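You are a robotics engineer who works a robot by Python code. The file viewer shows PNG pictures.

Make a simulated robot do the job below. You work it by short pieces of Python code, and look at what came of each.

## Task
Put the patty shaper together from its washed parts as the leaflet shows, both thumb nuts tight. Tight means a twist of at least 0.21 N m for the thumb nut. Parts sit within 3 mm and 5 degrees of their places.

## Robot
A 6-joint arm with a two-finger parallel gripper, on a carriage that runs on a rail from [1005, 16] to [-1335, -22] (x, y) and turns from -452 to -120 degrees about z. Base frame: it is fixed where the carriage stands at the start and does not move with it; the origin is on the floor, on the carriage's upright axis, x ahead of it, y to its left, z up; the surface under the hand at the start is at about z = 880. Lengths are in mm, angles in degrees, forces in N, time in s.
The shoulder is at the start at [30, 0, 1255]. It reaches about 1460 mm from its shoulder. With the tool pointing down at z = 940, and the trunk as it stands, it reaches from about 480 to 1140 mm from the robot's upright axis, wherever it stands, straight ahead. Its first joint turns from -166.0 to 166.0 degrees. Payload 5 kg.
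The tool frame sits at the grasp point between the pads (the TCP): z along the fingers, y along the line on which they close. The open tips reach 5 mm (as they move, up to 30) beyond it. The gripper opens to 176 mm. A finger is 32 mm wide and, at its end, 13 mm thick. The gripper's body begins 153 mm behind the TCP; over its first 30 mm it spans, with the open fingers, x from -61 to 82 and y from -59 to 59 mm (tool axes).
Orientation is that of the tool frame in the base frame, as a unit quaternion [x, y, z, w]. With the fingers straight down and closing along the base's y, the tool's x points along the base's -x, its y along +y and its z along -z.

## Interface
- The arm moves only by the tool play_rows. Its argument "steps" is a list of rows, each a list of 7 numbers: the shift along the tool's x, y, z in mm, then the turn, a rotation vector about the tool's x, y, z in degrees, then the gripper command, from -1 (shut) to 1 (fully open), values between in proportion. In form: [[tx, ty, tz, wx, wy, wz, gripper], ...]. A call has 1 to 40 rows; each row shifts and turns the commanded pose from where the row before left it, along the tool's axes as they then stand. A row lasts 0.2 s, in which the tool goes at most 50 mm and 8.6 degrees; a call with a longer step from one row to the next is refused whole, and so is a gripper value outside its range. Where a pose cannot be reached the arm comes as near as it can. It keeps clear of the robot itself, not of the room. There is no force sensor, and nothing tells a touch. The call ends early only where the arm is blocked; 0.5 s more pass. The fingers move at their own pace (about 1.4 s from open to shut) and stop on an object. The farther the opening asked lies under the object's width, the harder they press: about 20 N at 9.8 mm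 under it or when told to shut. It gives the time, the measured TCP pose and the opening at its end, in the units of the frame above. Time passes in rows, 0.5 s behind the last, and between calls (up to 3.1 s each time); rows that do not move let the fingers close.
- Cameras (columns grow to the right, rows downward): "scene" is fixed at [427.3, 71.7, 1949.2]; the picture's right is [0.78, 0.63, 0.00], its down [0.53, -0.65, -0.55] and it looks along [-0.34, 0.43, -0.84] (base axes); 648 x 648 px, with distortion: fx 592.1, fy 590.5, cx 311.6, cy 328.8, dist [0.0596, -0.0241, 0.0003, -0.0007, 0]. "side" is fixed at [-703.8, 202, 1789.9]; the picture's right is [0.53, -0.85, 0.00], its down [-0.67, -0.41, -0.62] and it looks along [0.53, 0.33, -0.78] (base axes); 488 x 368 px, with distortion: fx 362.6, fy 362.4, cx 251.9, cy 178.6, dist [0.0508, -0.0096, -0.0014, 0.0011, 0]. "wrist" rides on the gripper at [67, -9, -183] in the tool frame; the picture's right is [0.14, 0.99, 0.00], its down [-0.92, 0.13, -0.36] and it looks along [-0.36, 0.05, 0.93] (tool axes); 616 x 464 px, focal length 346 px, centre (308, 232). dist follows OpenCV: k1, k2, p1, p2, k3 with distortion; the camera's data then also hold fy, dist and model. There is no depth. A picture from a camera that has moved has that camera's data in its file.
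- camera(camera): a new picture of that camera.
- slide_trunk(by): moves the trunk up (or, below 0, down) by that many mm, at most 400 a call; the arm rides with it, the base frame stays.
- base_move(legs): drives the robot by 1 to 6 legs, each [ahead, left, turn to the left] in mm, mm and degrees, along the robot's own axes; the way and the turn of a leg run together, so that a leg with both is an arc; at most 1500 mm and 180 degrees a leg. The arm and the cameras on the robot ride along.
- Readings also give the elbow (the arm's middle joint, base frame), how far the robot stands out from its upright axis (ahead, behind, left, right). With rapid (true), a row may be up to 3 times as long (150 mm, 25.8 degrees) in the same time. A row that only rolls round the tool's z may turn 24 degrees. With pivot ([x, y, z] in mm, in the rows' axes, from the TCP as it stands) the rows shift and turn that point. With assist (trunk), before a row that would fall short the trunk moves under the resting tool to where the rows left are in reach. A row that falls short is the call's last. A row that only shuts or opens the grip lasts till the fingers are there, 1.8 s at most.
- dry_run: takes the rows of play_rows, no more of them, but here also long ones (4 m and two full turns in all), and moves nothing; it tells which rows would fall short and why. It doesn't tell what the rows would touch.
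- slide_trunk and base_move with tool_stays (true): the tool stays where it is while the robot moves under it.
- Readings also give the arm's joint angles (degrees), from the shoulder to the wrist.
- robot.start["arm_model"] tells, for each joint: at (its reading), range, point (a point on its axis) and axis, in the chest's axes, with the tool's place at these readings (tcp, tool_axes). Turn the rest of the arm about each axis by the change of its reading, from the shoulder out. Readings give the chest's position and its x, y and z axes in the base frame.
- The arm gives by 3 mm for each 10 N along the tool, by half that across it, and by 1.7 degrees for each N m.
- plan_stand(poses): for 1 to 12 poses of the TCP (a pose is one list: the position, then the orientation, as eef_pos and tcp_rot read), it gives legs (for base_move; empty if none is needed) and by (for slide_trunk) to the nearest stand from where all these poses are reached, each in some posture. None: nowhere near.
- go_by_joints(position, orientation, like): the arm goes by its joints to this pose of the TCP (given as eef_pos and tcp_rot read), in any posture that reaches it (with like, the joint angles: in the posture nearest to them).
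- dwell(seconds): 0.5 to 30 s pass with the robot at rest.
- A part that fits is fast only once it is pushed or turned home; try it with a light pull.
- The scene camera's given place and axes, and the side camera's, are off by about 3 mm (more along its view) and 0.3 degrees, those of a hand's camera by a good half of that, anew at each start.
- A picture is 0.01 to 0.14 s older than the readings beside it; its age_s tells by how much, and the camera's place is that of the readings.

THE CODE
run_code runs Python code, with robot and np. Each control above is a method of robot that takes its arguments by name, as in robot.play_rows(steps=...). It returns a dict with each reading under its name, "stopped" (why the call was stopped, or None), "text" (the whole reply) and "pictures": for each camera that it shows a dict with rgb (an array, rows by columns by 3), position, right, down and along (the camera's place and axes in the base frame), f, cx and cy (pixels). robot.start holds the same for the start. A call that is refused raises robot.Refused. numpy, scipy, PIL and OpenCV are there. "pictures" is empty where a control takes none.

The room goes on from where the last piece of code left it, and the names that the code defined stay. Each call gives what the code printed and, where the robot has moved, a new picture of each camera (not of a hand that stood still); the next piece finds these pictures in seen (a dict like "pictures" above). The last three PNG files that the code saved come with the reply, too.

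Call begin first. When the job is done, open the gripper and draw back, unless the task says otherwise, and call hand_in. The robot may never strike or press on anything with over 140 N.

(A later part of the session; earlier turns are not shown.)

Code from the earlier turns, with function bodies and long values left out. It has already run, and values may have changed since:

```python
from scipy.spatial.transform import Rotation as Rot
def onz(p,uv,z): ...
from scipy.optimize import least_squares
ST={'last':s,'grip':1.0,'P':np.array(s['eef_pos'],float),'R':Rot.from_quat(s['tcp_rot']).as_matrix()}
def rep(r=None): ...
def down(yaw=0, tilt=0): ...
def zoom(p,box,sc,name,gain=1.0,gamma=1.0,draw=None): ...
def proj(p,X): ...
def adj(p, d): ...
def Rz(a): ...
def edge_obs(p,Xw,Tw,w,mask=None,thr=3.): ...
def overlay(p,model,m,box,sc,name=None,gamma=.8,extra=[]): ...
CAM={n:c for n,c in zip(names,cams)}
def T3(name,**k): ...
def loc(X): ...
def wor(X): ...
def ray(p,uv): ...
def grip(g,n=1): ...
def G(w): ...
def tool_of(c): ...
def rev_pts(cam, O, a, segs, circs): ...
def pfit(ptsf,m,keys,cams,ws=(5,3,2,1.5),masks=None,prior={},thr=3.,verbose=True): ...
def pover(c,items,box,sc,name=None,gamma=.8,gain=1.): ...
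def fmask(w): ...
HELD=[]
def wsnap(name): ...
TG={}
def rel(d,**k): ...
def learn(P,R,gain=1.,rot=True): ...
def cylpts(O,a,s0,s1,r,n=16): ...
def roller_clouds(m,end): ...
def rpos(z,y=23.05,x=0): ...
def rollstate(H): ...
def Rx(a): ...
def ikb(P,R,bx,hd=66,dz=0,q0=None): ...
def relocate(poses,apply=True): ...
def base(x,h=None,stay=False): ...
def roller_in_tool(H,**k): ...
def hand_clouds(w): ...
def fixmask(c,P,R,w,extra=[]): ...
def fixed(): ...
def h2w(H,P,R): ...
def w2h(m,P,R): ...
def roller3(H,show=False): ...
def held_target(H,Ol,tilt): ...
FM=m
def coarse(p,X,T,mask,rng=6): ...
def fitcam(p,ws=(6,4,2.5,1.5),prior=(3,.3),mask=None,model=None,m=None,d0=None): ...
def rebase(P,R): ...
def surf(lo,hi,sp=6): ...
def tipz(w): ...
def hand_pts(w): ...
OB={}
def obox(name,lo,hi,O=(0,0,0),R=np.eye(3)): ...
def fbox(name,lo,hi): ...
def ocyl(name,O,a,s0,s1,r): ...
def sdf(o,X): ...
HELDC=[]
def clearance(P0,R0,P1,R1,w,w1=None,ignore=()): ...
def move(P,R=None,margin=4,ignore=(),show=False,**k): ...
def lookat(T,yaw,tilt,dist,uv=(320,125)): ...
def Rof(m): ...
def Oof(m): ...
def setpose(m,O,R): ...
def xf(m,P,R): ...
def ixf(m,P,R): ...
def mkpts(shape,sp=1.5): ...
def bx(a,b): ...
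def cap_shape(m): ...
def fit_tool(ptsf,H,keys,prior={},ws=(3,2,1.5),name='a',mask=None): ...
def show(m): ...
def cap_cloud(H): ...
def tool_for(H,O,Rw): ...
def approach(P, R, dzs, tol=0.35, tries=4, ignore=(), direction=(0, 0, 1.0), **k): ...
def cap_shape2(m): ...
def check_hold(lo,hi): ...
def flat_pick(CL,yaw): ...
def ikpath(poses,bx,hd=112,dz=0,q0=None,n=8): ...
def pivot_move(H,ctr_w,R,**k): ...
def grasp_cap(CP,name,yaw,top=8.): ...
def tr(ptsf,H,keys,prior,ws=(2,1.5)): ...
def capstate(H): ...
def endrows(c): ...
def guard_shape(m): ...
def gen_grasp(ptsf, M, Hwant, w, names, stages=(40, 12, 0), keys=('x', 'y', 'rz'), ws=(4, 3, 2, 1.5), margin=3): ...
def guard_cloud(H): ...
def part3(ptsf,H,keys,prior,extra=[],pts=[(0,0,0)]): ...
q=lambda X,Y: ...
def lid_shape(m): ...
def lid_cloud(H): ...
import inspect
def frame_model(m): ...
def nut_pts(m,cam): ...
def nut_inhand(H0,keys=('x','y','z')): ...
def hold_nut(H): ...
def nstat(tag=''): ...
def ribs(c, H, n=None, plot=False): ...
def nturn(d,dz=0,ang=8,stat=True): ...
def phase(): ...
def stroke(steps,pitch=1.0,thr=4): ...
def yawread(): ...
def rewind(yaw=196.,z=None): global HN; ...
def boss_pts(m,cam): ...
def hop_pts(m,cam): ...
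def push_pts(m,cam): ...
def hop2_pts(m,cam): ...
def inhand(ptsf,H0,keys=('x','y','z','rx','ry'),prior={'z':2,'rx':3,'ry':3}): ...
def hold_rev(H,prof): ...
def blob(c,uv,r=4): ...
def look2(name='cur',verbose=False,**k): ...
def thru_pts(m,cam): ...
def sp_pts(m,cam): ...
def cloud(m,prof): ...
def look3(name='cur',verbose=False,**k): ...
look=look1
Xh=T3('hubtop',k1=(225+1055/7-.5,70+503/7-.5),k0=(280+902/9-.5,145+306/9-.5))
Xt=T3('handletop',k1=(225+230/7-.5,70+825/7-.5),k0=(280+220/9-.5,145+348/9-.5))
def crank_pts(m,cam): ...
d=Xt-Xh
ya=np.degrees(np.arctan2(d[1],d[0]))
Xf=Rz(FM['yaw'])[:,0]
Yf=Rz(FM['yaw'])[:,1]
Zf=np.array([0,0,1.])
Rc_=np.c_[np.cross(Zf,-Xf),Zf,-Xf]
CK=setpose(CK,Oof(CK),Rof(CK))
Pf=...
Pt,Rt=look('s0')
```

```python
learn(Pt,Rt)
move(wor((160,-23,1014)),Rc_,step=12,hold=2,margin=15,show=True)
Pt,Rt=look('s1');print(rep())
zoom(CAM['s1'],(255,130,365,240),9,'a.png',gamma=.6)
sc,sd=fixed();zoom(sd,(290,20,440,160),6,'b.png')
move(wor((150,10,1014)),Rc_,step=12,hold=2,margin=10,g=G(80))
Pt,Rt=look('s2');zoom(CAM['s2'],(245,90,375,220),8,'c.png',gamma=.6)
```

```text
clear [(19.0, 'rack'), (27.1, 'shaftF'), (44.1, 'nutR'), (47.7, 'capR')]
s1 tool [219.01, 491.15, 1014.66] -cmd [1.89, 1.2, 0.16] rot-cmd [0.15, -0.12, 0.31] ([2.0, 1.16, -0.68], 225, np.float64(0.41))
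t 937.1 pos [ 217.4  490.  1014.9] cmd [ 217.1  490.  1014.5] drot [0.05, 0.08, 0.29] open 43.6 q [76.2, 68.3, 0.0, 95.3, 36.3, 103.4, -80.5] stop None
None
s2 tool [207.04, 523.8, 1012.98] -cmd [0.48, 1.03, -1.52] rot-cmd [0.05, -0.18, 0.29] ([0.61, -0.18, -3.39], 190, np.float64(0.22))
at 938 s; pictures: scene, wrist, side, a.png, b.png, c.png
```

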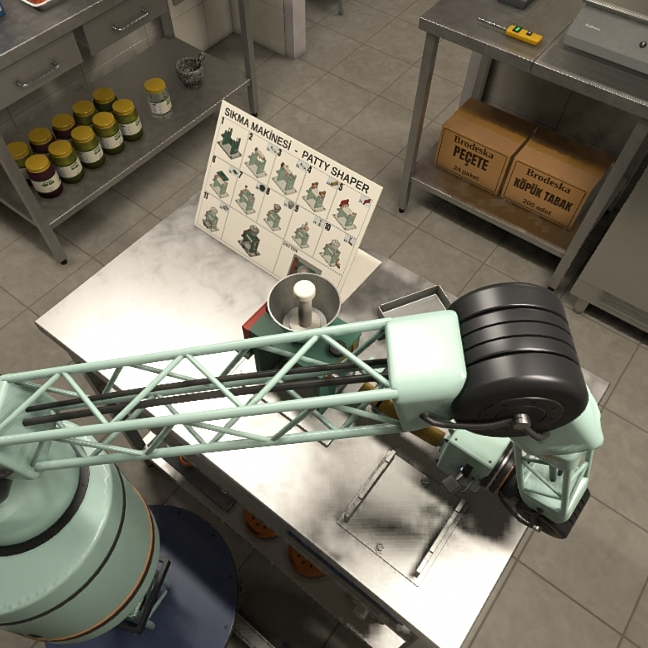

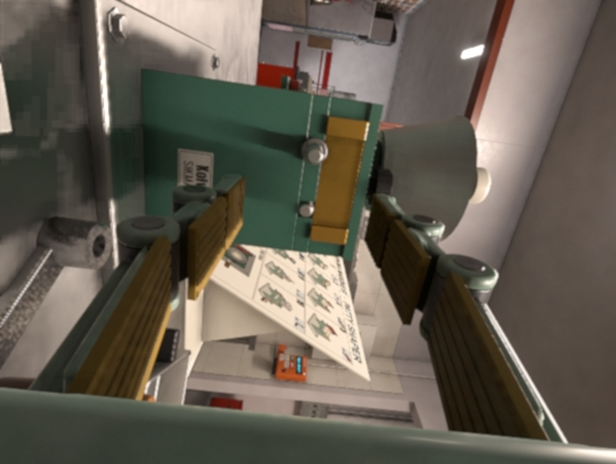

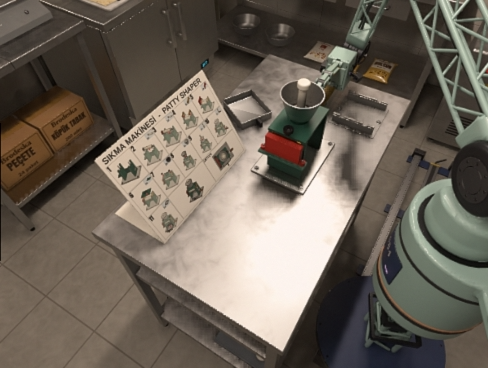

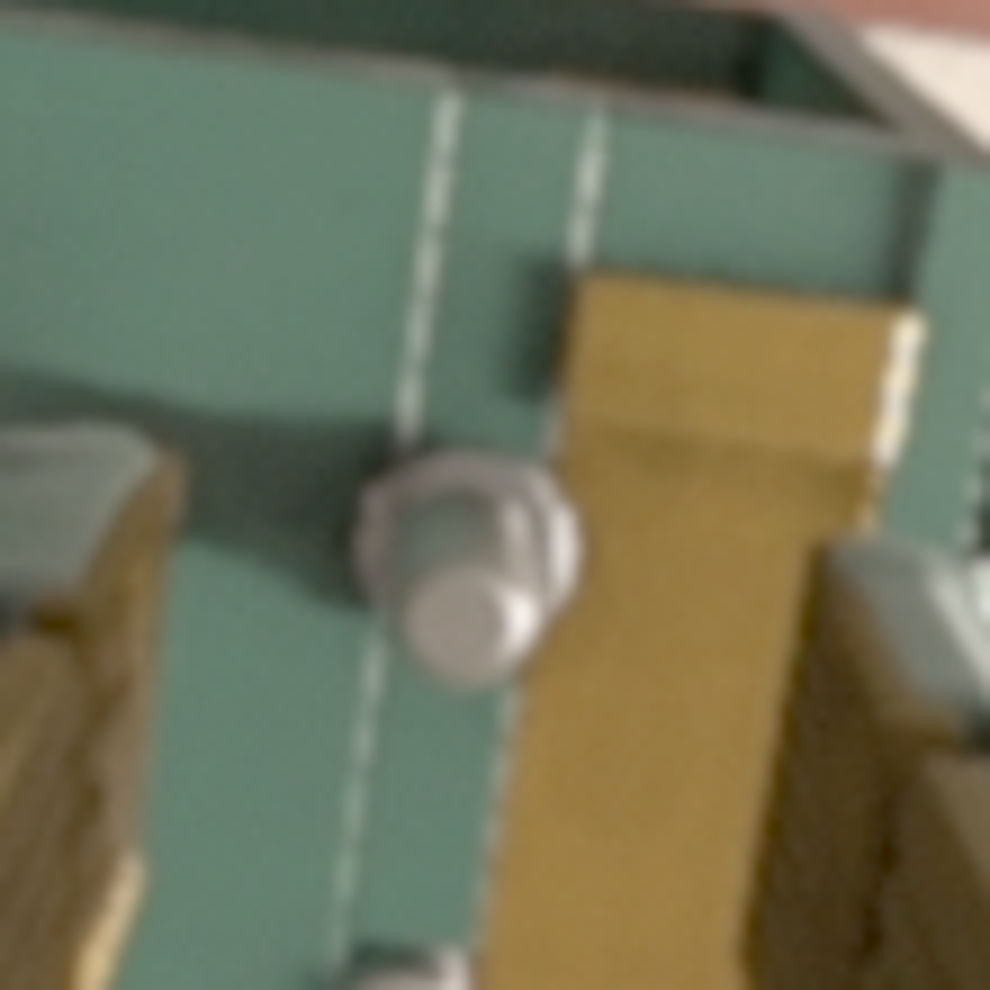

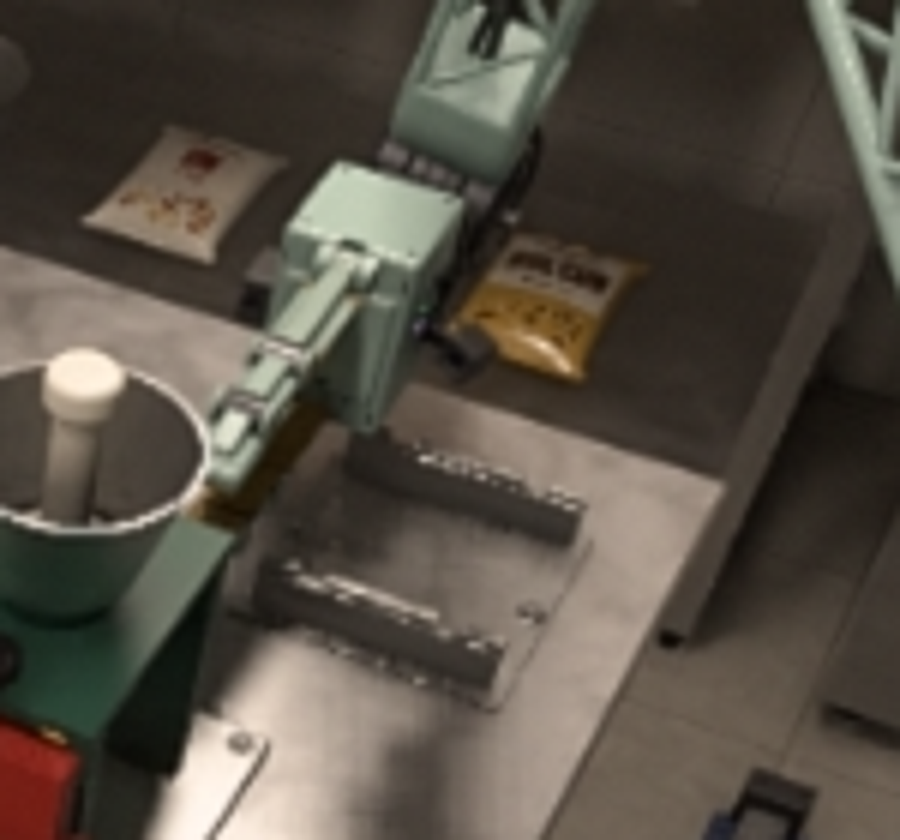

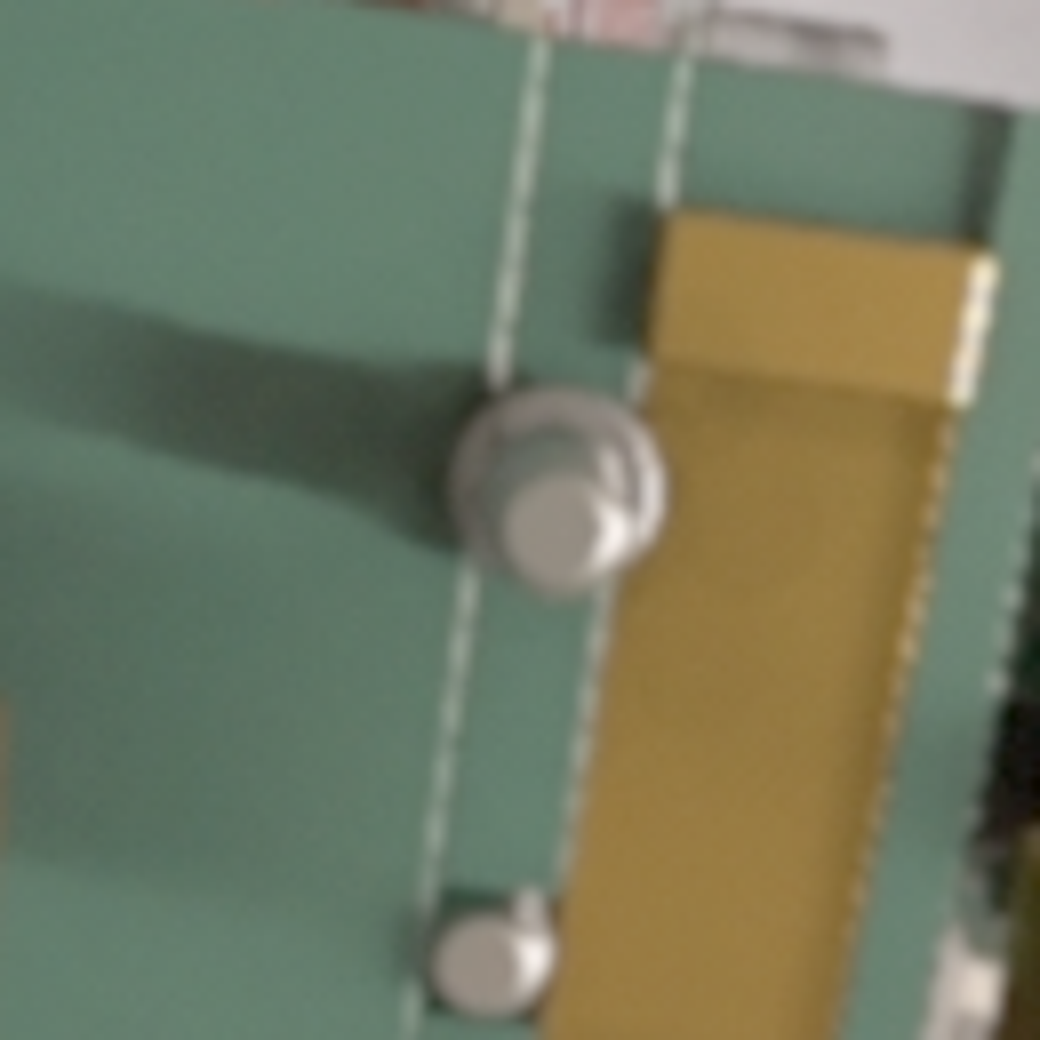

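```python
def camfit(ptsf,m,c,mask=None,ws=(3,2,1.5),prior=(.8,.1),thr=3.):
    d=np.zeros(6)
    for w in ws:
        cc=adj(c,d);X,T,V=ptsf(m,cc);ok,uv,n=edge_obs(cc,X,T,w,mask,thr);ok&=V;X,uv,n=X[ok],uv[ok],n[ok]
        rr=lambda d:((proj(adj(c,d),X)-uv)*n).sum(1)
        def f(d):
            r=rr(d);s_=w/4;r=np.sign(r)*np.sqrt(np.log1p((r/s_)**2))*s_/.8;return np.r_[r,d[:3]/prior[0],d[3:]/prior[1]]
        d=least_squares(f,d).x
    return adj(c,d),d,len(X),float(np.median(abs(rr(d))))
def raw(c): return c
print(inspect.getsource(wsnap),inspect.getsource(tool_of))
for nm in ('s1','s2'):
    c=CAM[nm];zoom(c,(130,40,400,300),4,nm+'.png',gamma=.7)
def onx(c,uv,x):
    o,v=ray(c,uv);ol=loc(o);vl=Rz(FM['yaw']).T@v;return (ol+vl*(x-ol[0])/vl[0]).round(1)
c=CAM['s2']
for uv,x in [((245+668/8-.5,90+212/8-.5),82),((245+998/8-.5,90+250/8-.5),82),((245+650/8-.5,90+358/8-.5),82),((245+560/8-.5,90+530/8-.5),105),((245+558/8-.5,90+488/8-.5),84),((178,149),79),((213,152),79),((142,69),78.8)]: print(onx(c,uv,x))
```

```text
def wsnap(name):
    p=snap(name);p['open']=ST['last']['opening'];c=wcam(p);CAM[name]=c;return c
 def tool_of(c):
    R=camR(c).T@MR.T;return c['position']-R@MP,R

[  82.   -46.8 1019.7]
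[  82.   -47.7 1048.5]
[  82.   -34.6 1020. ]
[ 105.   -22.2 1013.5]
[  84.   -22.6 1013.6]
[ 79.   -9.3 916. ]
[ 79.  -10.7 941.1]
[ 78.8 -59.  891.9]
at 938 s; pictures: s1.png, s2.png
```

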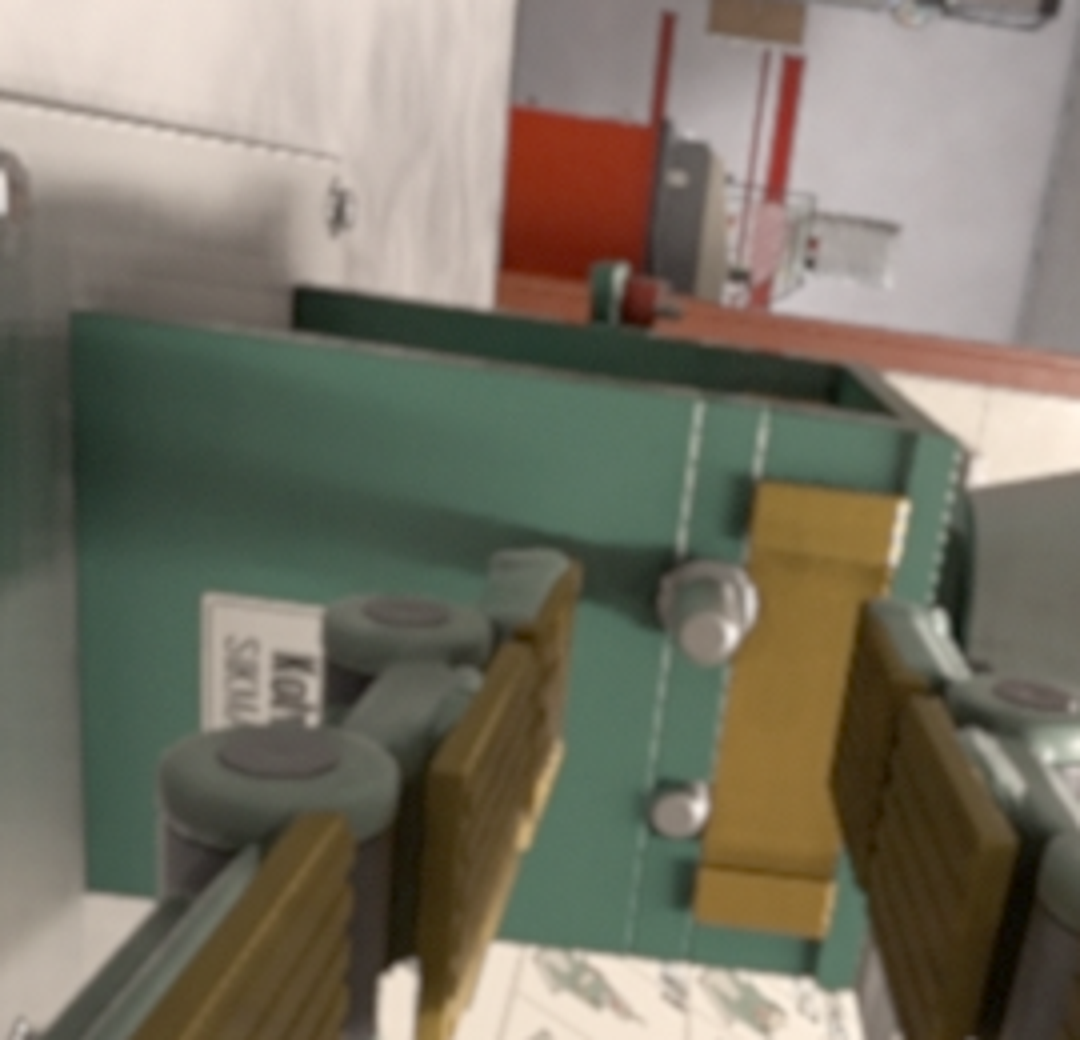

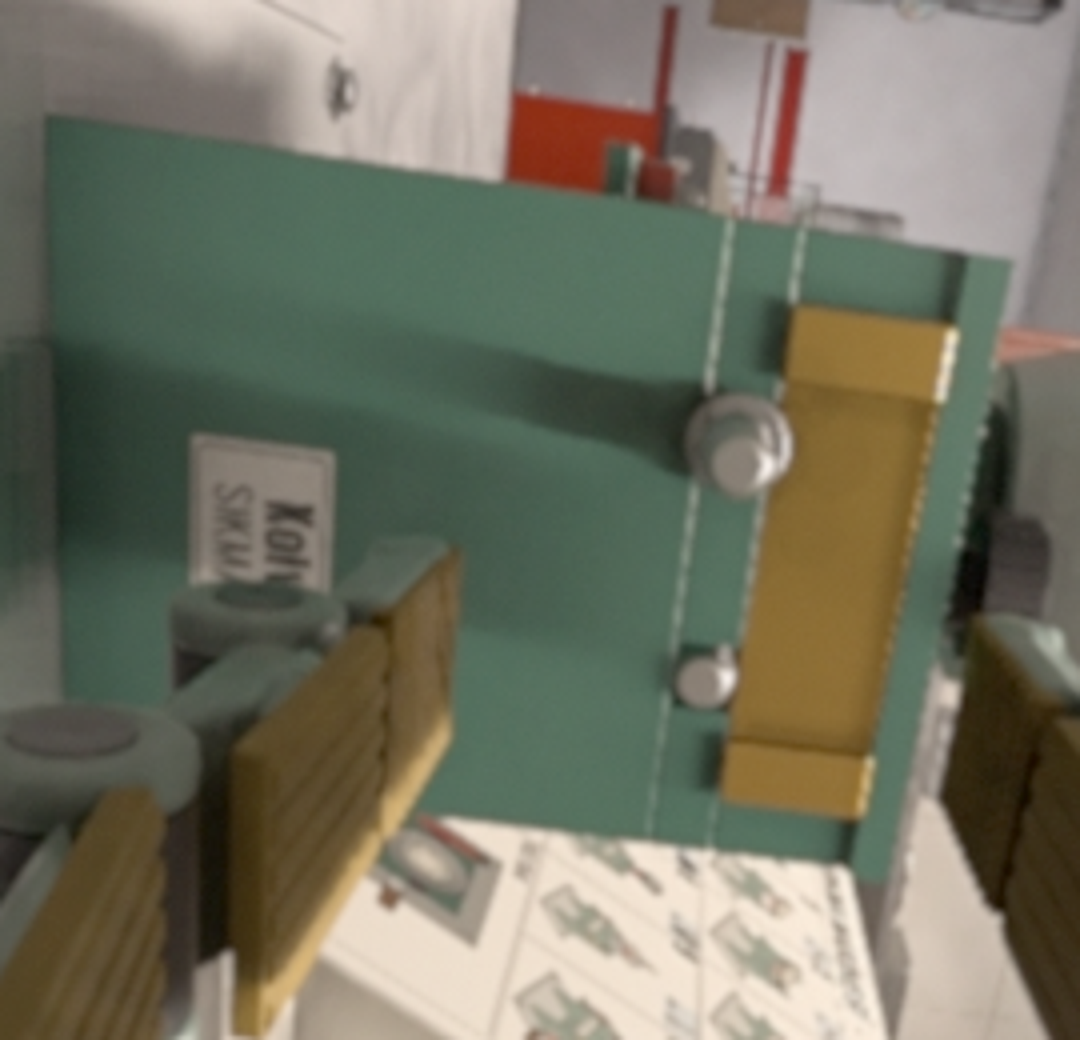

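```python
def seg_pts(E,sp=2.):
    X=[];T=[]
    for p,q_,n in E:
        p=np.array(p,float);q_=np.array(q_,float);t=np.linspace(0,1,n)[:,None];X.append(p+(q_-p)*t);T.append(np.tile((q_-p)/np.linalg.norm(q_-p),(n,1)))
    return np.vstack(X),np.vstack(T)
RF=Rz(FM['yaw']);OF=np.array([FM['x'],FM['y'],0])
def face_pts(m,cam):
    e0,e1,ez,xc=m['e0'],m['e1'],m['ez'],m['xc']
    E=[((xc,e0,1022),(xc,e0,1045),14),((xc,e1,1022),(xc,e1,1045),14),((xc,e0+2,ez),(xc,e0+10,ez),6),((xc,e1-10,ez),(xc,e1-2,ez),6),
       ((78.8,-55,m['z0']),(78.8,55,m['z0']),24),((78.8,59.5,895),(78.8,59.5,1044),36),
       ((79.2,m['py0'],m['pz0']+2),(79.2,m['py0'],m['pz1']-2),12),((79.2,m['py1'],m['pz0']+2),(79.2,m['py1'],m['pz1']-2),12),((79.2,m['py0']+2,m['pz0']),(79.2,m['py1']-2,m['pz0']),24),((79.2,m['py0']+2,m['pz1']),(79.2,m['py1']-2,m['pz1']),24)]
    X,T=seg_pts(E);return X@RF.T+OF,T@RF.T,np.ones(len(X),bool)
def shaft_pts(m,cam):
    O=wor((0,m['sy'],m['sz']));s=np.linspace(m['xk']+4,m['xe']-4,8)
    X,T,V=rev_pts(cam,O,Xf,[(s,np.full(8,m['r']),np.zeros(8))],[(m['xe']-m['ch'],m['r'],0,36),(m['xk'],m['rk'],0,36)])
    C=cam['position']-O;e1=C-Xf*(C@Xf);e1/=np.linalg.norm(e1);k=(X-O)@e1
    V[16:52]&=k[16:52]<0;V[52:]&=k[52:]>-4
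    return X,T,V
FC=dict(e0=-47.2,e1=46.5,ez=1019.9,xc=82,z0=890.9,py0=-10,py1=48,pz0=916,pz1=941)
SH=dict(sy=-22.6,sz=1013.6,xe=105,ch=1.2,r=5.8,xk=83.5,rk=9.4)
nms=['s0','s1','s2','k1'];CC={n:CAM[n] for n in nms};MM={n:fmask(CAM[n]['open']) for n in nms}
print(onx(CC['s0'],(127,247),79),onx(CC['s0'],(161,249),79))
for it in range(3):
    FC=pfit(face_pts,FC,['e0','e1','py0','py1','pz0','pz1'],[CC[n] for n in nms],masks=[MM[n] for n in nms],ws=(3,2,1.5) if it==0 else (1.5,))
    for n in nms:
        CC[n],d,k,e=camfit(face_pts,FC,CC[n],MM[n],ws=(2.5,1.5),prior=(1.,.08));print(n,d.round(2),k,round(e,2))
SH=pfit(shaft_pts,SH,['sy','sz','xe','r','xk','rk'],[CC['s1'],CC['s2'],CAM['k0']],masks=[MM['s1'],MM['s2'],fmask(120)],ws=(2.5,1.5,1.2))
pover(CC['s1'],[(face_pts,FC),(shaft_pts,SH)],(130,90,400,300),4,'a.png',gamma=.7);pover(CC['s2'],[(face_pts,FC),(shaft_pts,SH)],(280,110,380,250),8,'b.png',gamma=.7);pover(CAM['k0'],[(shaft_pts,SH)],(500,175,570,235),12,'c.png',gamma=.7)
```

```text
[ 79.   52.2 912.3] [ 79.   50.1 941.4]
{'e0': -46.83, 'e1': 47.21, 'py0': -10.1, 'py1': 47.99, 'pz0': 915.7, 'pz1': 942.04} n 351 med 0.14
s0 [-0.2 -0.1  0.3  0.   0.  -0. ] 104 0.12
s1 [-0.7 -0.1  1.2 -0.  -0.   0. ] 84 0.18
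s2 [-0.1 -0.1  0.1 -0.   0.   0. ] 105 0.15
k1 [ 0.1 -0.1 -0.   0.   0.   0. ] 68 0.06
{'e0': -46.76, 'e1': 47.18, 'py0': -10.12, 'py1': 48.21, 'pz0': 915.61, 'pz1': 941.98} n 361 med 0.12
s0 [-0.2 -0.   0.2  0.   0.  -0. ] 105 0.12
s1 [-0.2 -0.1  0.5 -0.   0.   0. ] 84 0.15
s2 [-0.1 -0.1  0.1 -0.   0.   0. ] 104 0.13
k1 [ 0.  -0.   0.1  0.  -0.   0. ] 67 0.05
{'e0': -46.71, 'e1': 47.16, 'py0': -10.11, 'py1': 48.31, 'pz0': 915.57, 'pz1': 941.93} n 360 med 0.11
s0 [-0.1 -0.   0.1 -0.   0.  -0. ] 105 0.11
s1 [-0.1 -0.   0.1 -0.   0.   0. ] 84 0.15
s2 [-0.1 -0.1  0.1 -0.   0.   0. ] 104 0.11
k1 [ 0.1 -0.   0.1  0.  -0.   0. ] 68 0.05
{'sy': -22.16, 'sz': 1014.16, 'xe': 107.17, 'r': 4.87, 'xk': 84.93, 'rk': 8.98} n 133 med 0.15
at 938 s; pictures: a.png, b.png, c.png
```

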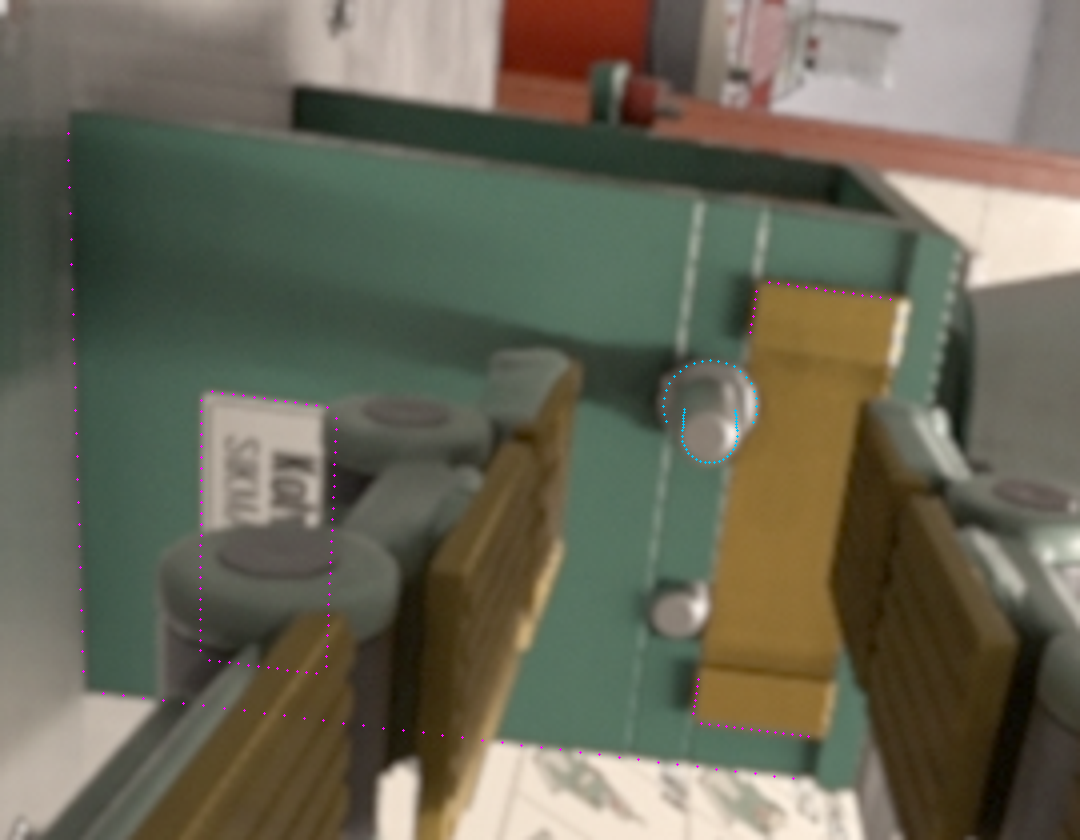

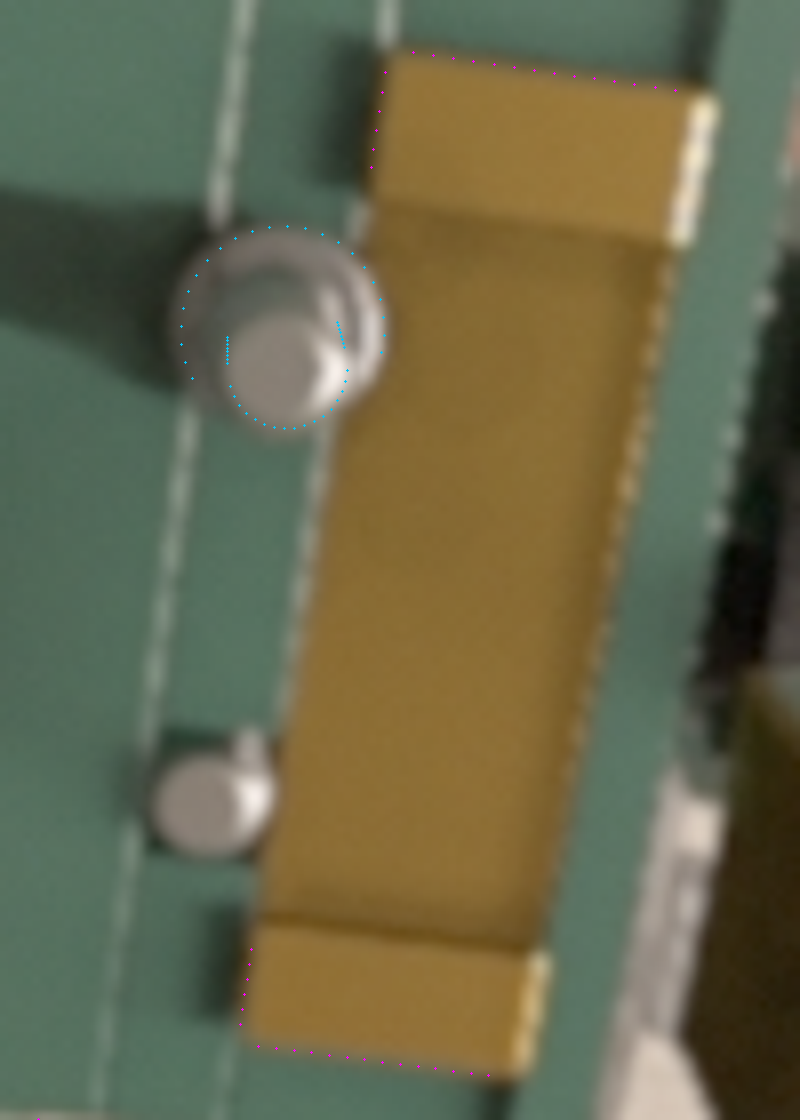

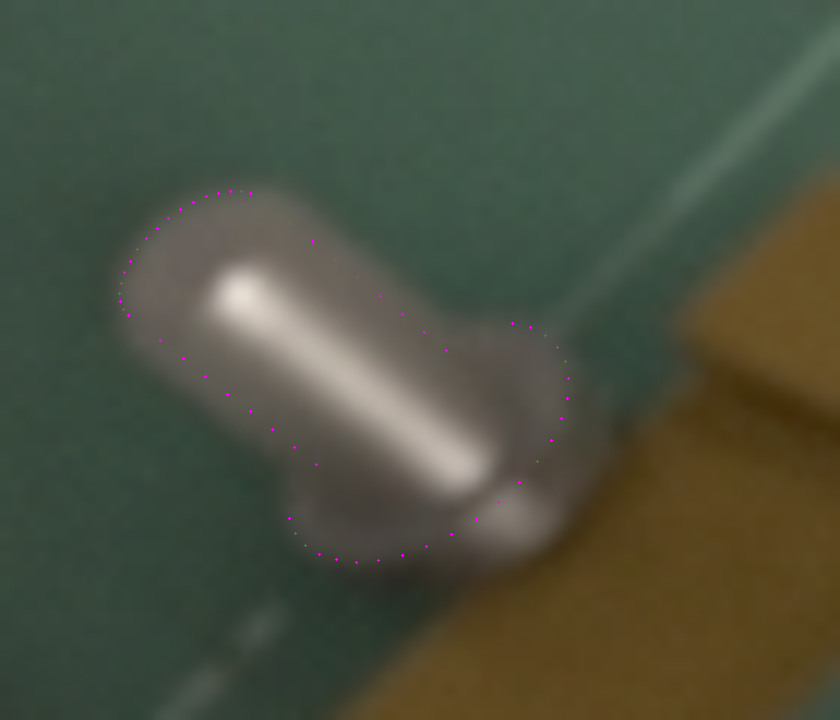

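```python
SH.update(sy=-22.3,sz=1013.85,xe=106.5,r=5.8,xk=85,rk=9.3)
c=CAM['k0'];print([loc(onz(c,uv,890.9)).round(1) for uv in [(741/2-.5,468/2-.5),(972/2-.5,197/2-.5)]],loc(Oof(CK)),OB['base'])
move(wor((200,-10,1014)),Rc_,step=20);move(wor((200,-23,1110)),Rc_,step=25)
move(np.array([260,545,1120.]),down(112,0),step=25,ang=6,margin=15,g=G(37))
Rh=np.array([[0,-1,0],[-1,0,0],[0,0,-1.]])
Rh=Rot.from_euler('z',-8,degrees=True).as_matrix()@Rh
HKw=setpose(CK,(0.6,0,37.6),Rh);P,R=tool_for(HKw,Oof(CK),Rof(CK));print(P,np.degrees(np.arctan2(-R[1,0],-R[0,0])),clearance(P+[0,0,100],R,P,R,37)[:7])
move(P+[0,0,90],R,step=25,hold=2,margin=10);Pt,Rt=look();learn(Pt,Rt);c=CAM['cur']
m=pfit(crank_pts,CK,['x','y','rz'],[c],masks=[fmask(37)],ws=(3,2,1.5));pover(c,[(crank_pts,m)],(170,110,400,260),5,'a.png',gamma=.8);print(rep())
```

```text
[array([128.7,  89.6, 890.9]), array([125.4, -91.3, 890.9])] [162.8  32.7 880.3] ('b', array([  0.,   0., 880.]), array([125.,  95.,  10.]), array([ 57.1, 511.1,   0. ]), array([[ 1., -0.,  0.],
       [ 0.,  1.,  0.],
       [ 0.,  0.,  1.]]))
[219.1 547.2 917.9] 112.20959939487231 [(1.4, 'crank'), (2.0, 'base'), (5.3, 'crankhub'), (8.2, 'table'), (15.3, 'lid'), (18.0, 'shaftF'), (19.2, 'crankh')]
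cur tool [220.62, 548.3, 1006.18] -cmd [1.89, 2.04, -2.2] rot-cmd [0.0, -0.44, 0.19] ([0.93, 0.6, -0.22], 70, np.float64(0.1))
{'x': 219.45, 'y': 547.04, 'rz': -0.29} n 112 med 0.24
t 946.2 pos [ 219.8  546.7 1007.1] cmd [ 218.7  546.3 1008.4] drot [-0.2, -0.27, 0.26] open 37.1 q [53.1, 34.2, 0.0, 125.6, -1.1, 20.0, -51.8] stop None
None
at 946 s; pictures: scene, wrist, side, a.png
```

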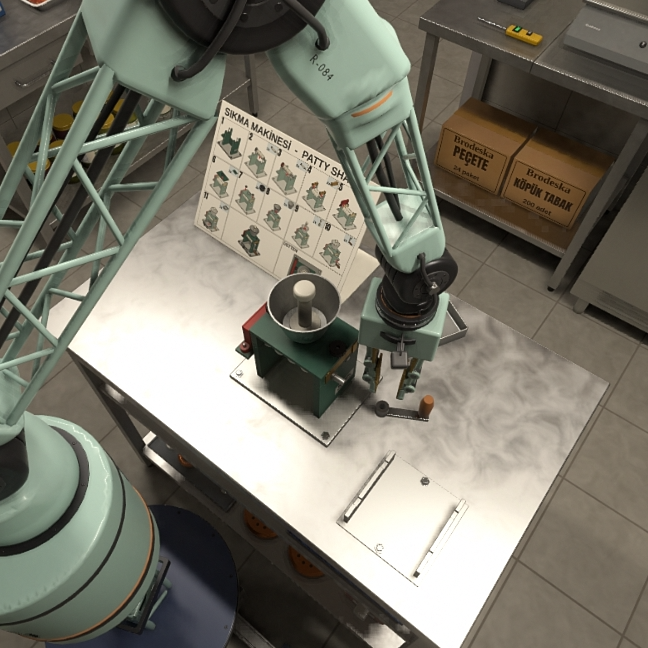

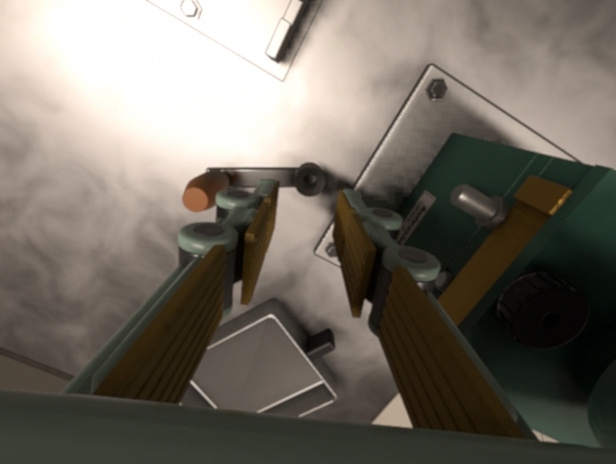

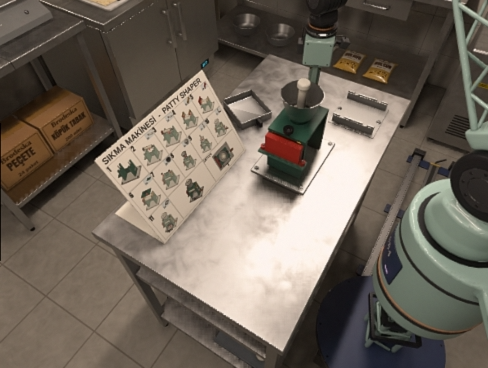

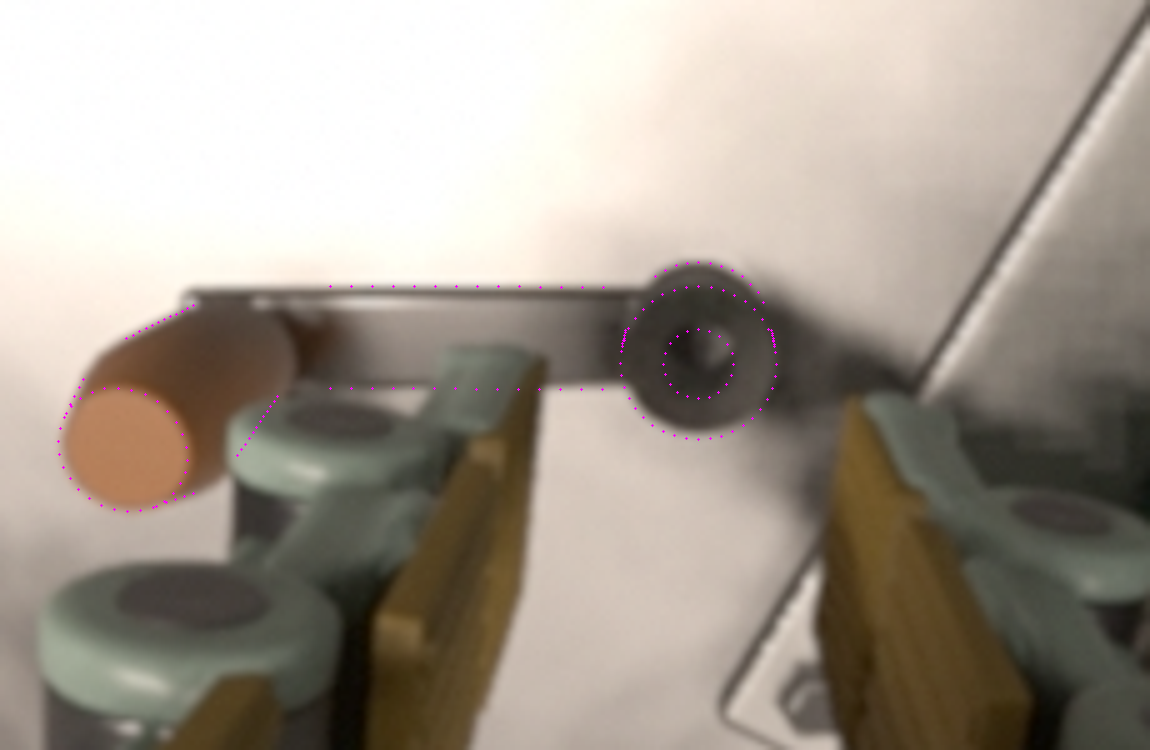

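```python
Rh=Rot.from_euler('z',-16,degrees=True).as_matrix()@np.array([[0,-1,0],[-1,0,0],[0,0,-1.]])
CK=setpose(m,Oof(m),Rof(m));HKw=setpose(CK,(0.6,0,37.8),Rh);P,R=tool_for(HKw,Oof(CK),Rof(CK));print(P,np.degrees(np.arctan2(-R[1,0],-R[0,0])),clearance(P+[0,0,100],R,P,R,35)[:7])
grip(G(42));grip(G(35.5))
m=CK
for dz in (55,30,18,8,0):
    P,R=tool_for(HKw,Oof(m),Rof(m));move(P+[0,0,dz],R,step=10 if dz>10 else 5,hold=1,ignore=['crank'],margin=1.5)
    Pt,Rt=look(verbose=False);c=CAM['cur'];m=pfit(crank_pts,m,['x','y','rz'],[c],masks=[fmask(35.5)],ws=(2,1.5),verbose=False);H=ixf(m,Pt,Rt);print(dz,'in tool',show(H),ST['fit'],Oof(m).round(1))
    if dz: learn(Pt,Rt,.7)
pover(c,[(crank_pts,m)],(140,130,400,290),4,'a.png',gamma=.8);print(rep())
```

```text
[219.3 547.6 918.1] 103.91586525696135 [(1.6, 'crank'), (4.0, 'base'), (4.1, 'crankhub'), (8.4, 'table'), (17.6, 'crankh'), (19.5, 'lid'), (22.0, 'shaftF')]
55 in tool ([0.92, -1.31, 93.5], [-180.0, 0.36, -106.59]) ([0.69, 0.2, -0.19], 64, np.float64(0.1)) [220.  546.8 880.3]
30 in tool ([0.14, 0.46, 67.06], [-180.0, -0.07, -106.05]) ([0.74, -0.16, -0.26], 53, np.float64(0.11)) [220.1 546.7 880.3]
18 in tool ([1.02, -0.19, 55.85], [179.96, -0.04, -105.97]) ([0.24, 0.22, -0.12], 41, np.float64(0.12)) [219.7 546.8 880.3]
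8 in tool ([0.15, -0.28, 47.5], [-179.96, -0.16, -106.09]) ([-0.1, -0.69, 0.09], 43, np.float64(0.09)) [219.9 546.7 880.3]
0 in tool ([0.89, -0.37, 37.58], [-179.98, -0.09, -106.11]) ([-0.12, 0.76, -0.01], 40, np.float64(0.17)) [219.8 546.5 880.3]
t 952.4 pos [217.8 545.8 919.1] cmd [218.2 545.7 919.1] drot [-0.03, -0.38, -0.13] open 35.1 q [53.2, 42.3, 0.0, 126.6, -0.3, 11.1, -44.7] stop None
None
at 952 s; pictures: scene, wrist, side, a.png
```

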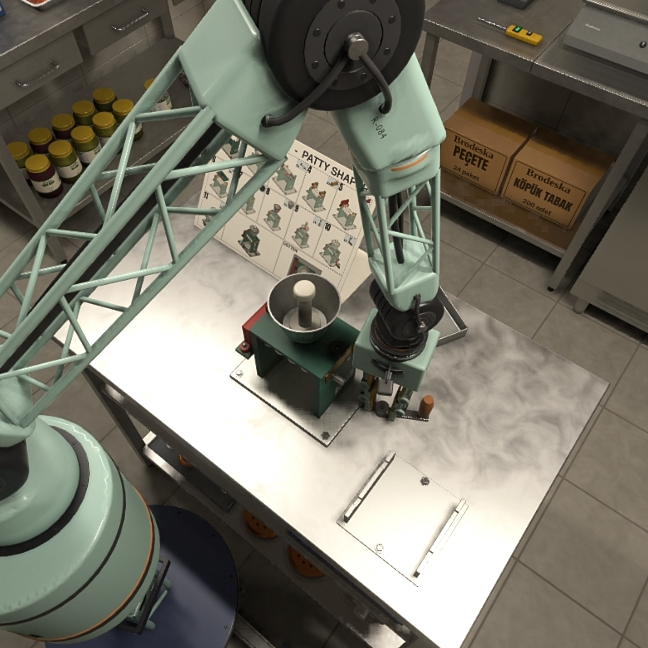

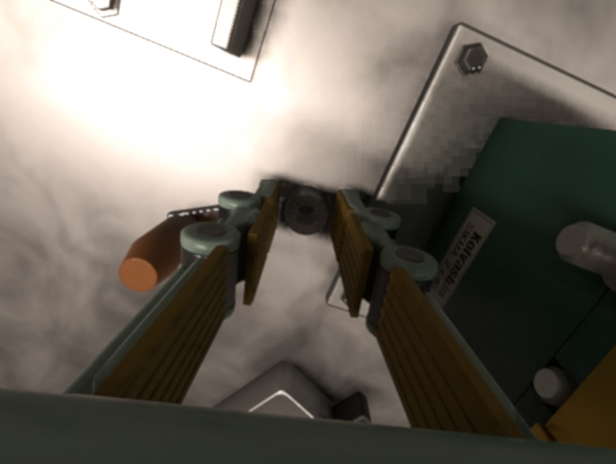

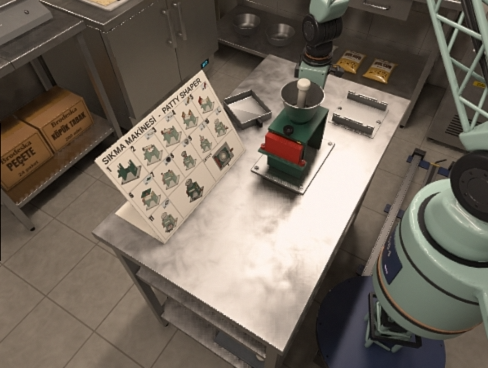

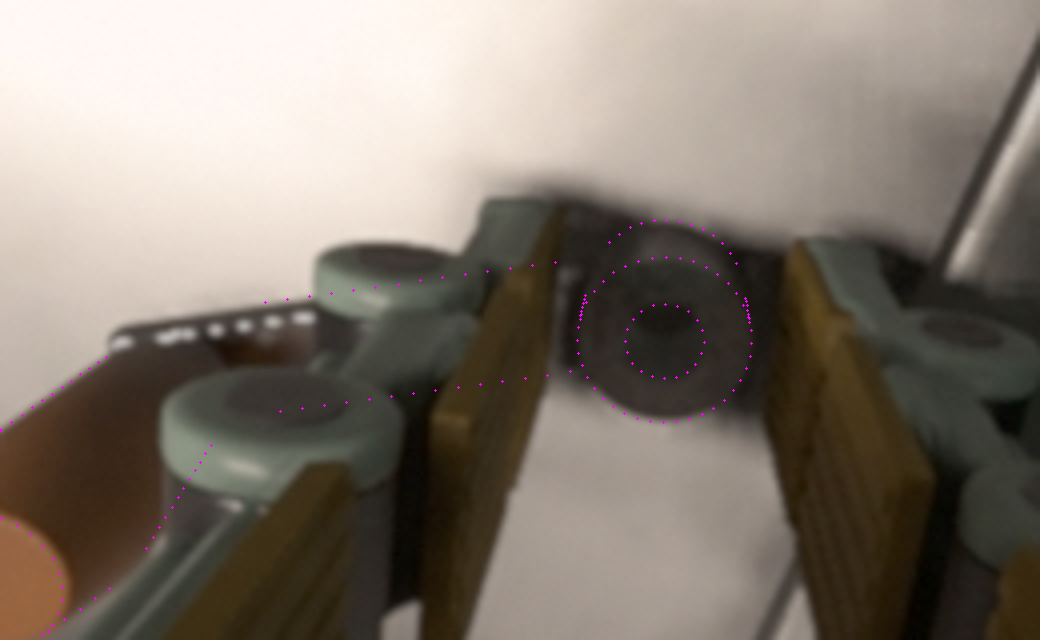

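```python
grip(-1);print(rep())
KK=['x','y','z','rx','ry','rz'];PRK={'x':1,'y':1,'z':.7,'rx':2,'ry':2,'rz':2}
HK0,m,c=inhand(crank_pts,H,keys=KK,prior=PRK)
for k in ('crank','crankhub','crankh'): del OB[k]
rel([2,0,12],step=4,hold=3,margin=0);check_hold(22,29)
HK1,m,c=inhand(crank_pts,HK0,keys=KK,prior=PRK)
pover(c,[(crank_pts,m)],(110,140,370,310),4,'a.png',gamma=.6);print(rep())
```

```text
t 953.0 pos [217.8 546.  919.3] cmd [218.2 545.7 919.1] drot [-0.23, -0.08, -0.13] open 25.5 q [53.3, 42.4, 0.0, 126.2, 0.5, 11.9, -45.7] stop None
None
in hand ([0.87, 0.02, 38.2], [-179.94, 1.14, -105.58]) open 25.5
in hand ([1.03, -0.3, 38.79], [178.25, 0.34, -105.57]) open 25.5
t 954.5 pos [221.4 545.5 931.1] cmd [220.2 545.7 931.1] drot [-0.3, -0.17, 0.03] open 25.5 q [53.5, 41.3, 0.0, 126.2, 0.4, 12.9, -45.7] stop None
None
at 955 s; pictures: scene, wrist, side, a.png
```

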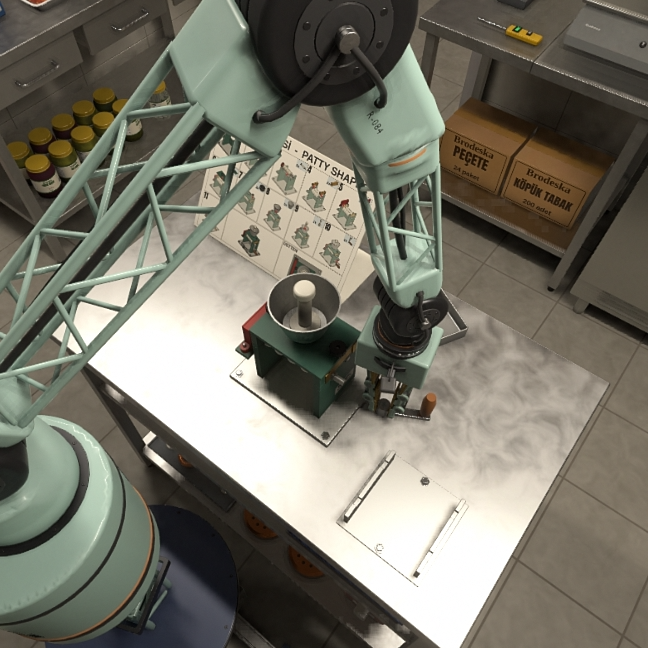

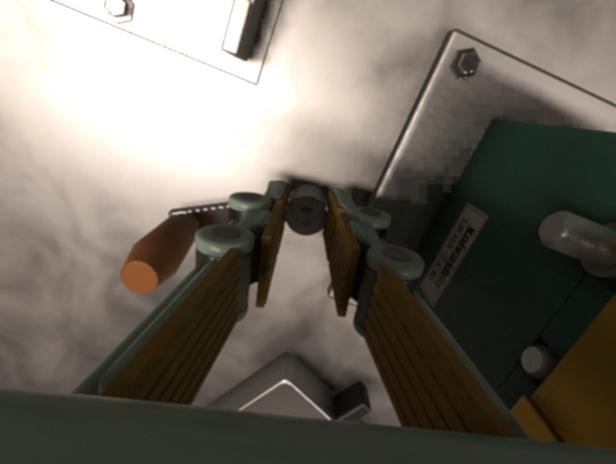

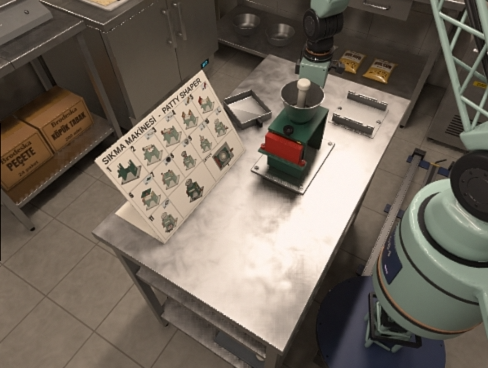

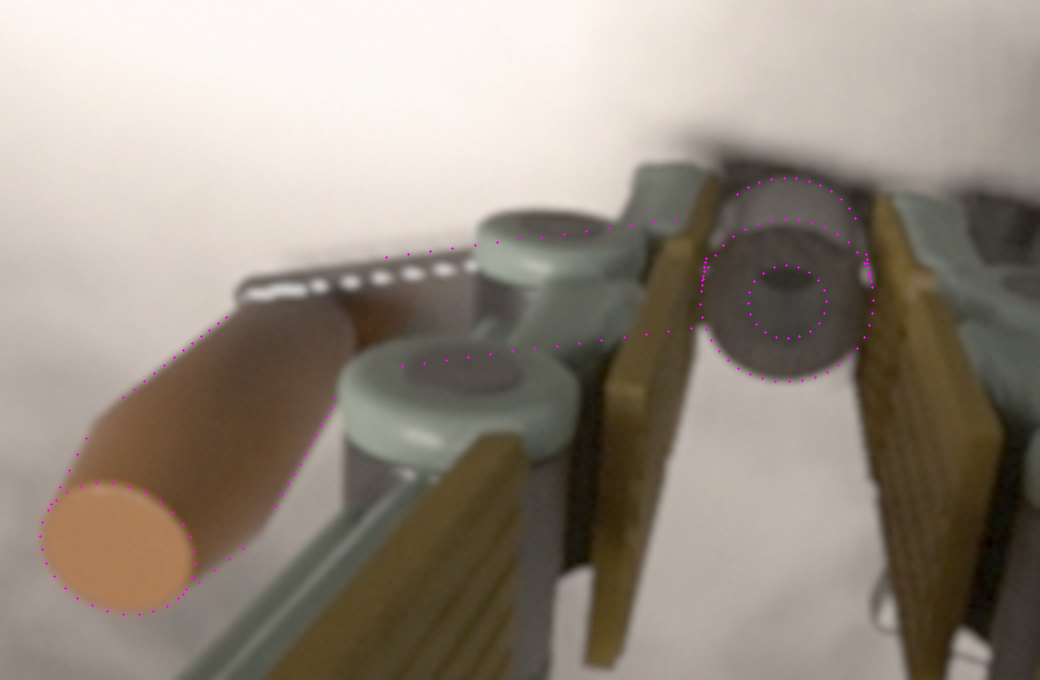

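```python
def hold_crank(H):
    HELD.clear();HELDC.clear();O=Oof(H);R_=Rof(H);ring=lambda cx,r,zs:np.array([[cx+r*np.cos(t),r*np.sin(t),z] for t in np.arange(16)*np.pi/8 for z in zs])
    for X in (ring(0,13.8,(0,12,24)),ring(80,13,(0,20,40,60,78)),np.array([[x,y,z] for x in np.linspace(0,90,10) for y in (-9.5,9.5) for z in (0,7)])):
        HELD.append(X@R_.T+O);HELDC.append(X@R_.T+O)
hold_crank(HK1)
Rw=np.c_[-Zf,Yf,Xf]
move(np.array([240,545,1090.]),step=14,hold=0,margin=3,ignore=['table']);check_hold(22,29)
Pq,Rq=tool_for(HK1,wor((150,SH['sy'],SH['sz'])),Rw)
o,mx=ikpath([(TG['P'],TG['R']),(Pq+[0,0,75],Rq),(Pq,Rq),(Pq-Xf*65,Rq)],-81,q0=[53,34,0,125,0,20,-45]);print([x.round(0) for x in o],mx.round(0))
move(Pq+[0,0,75],Rq,step=14,ang=4,hold=1,margin=10,show=True);check_hold(22,29)
move(Pq,Rq,step=12,hold=2,margin=10,show=True);check_hold(22,29)
HK2,m,c=inhand(crank_pts,HK1,keys=KK,prior=PRK)
pover(c,[(crank_pts,m),(face_pts,FC),(shaft_pts,SH)],(100,100,400,320),4,'a.png',gamma=.6);print(rep())
```

```text
[array([ 55.,  28.,   0., 122.,   0.,  30., -47.]), array([ 78.,  63.,   0.,  95.,  37., 108., -62.]), array([ 78.,  69.,   0.,  92.,  37., 105., -64.]), array([ 75.,  68.,   0., 100.,  39., 100., -67.])] [ 78.  69.   0. 122.  39. 108.  67.]
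clear [(44.0, 'shaftF'), (60.0, 'nutR'), (66.8, 'lid'), (67.5, 'capR')]
clear [(-2.1, 'rack'), (33.2, 'table'), (39.8, 'base'), (44.0, 'shaftF')]
Traceback (most recent call last):
  File "code159", line 11, in <module>
    move(Pq,Rq,step=12,hold=2,margin=10,show=True);check_hold(22,29)
    ~~~~^^^^^^^^^^^^^^^^^^^^^^^^^^^^^^^^^^^^^^^^^^
  File "code39", line 68, in move
    if cl and cl[0][0]<margin: raise RuntimeError('too near: %s'%cl[:4])
                               ^^^^^^^^^^^^^^^^^^^^^^^^^^^^^^^^^^^^^^^^^
RuntimeError: too near: [(-2.1, 'rack'), (33.2, 'table'), (39.8, 'base'), (44.0, 'shaftF')]
at 963 s; pictures: scene, wrist, side
```

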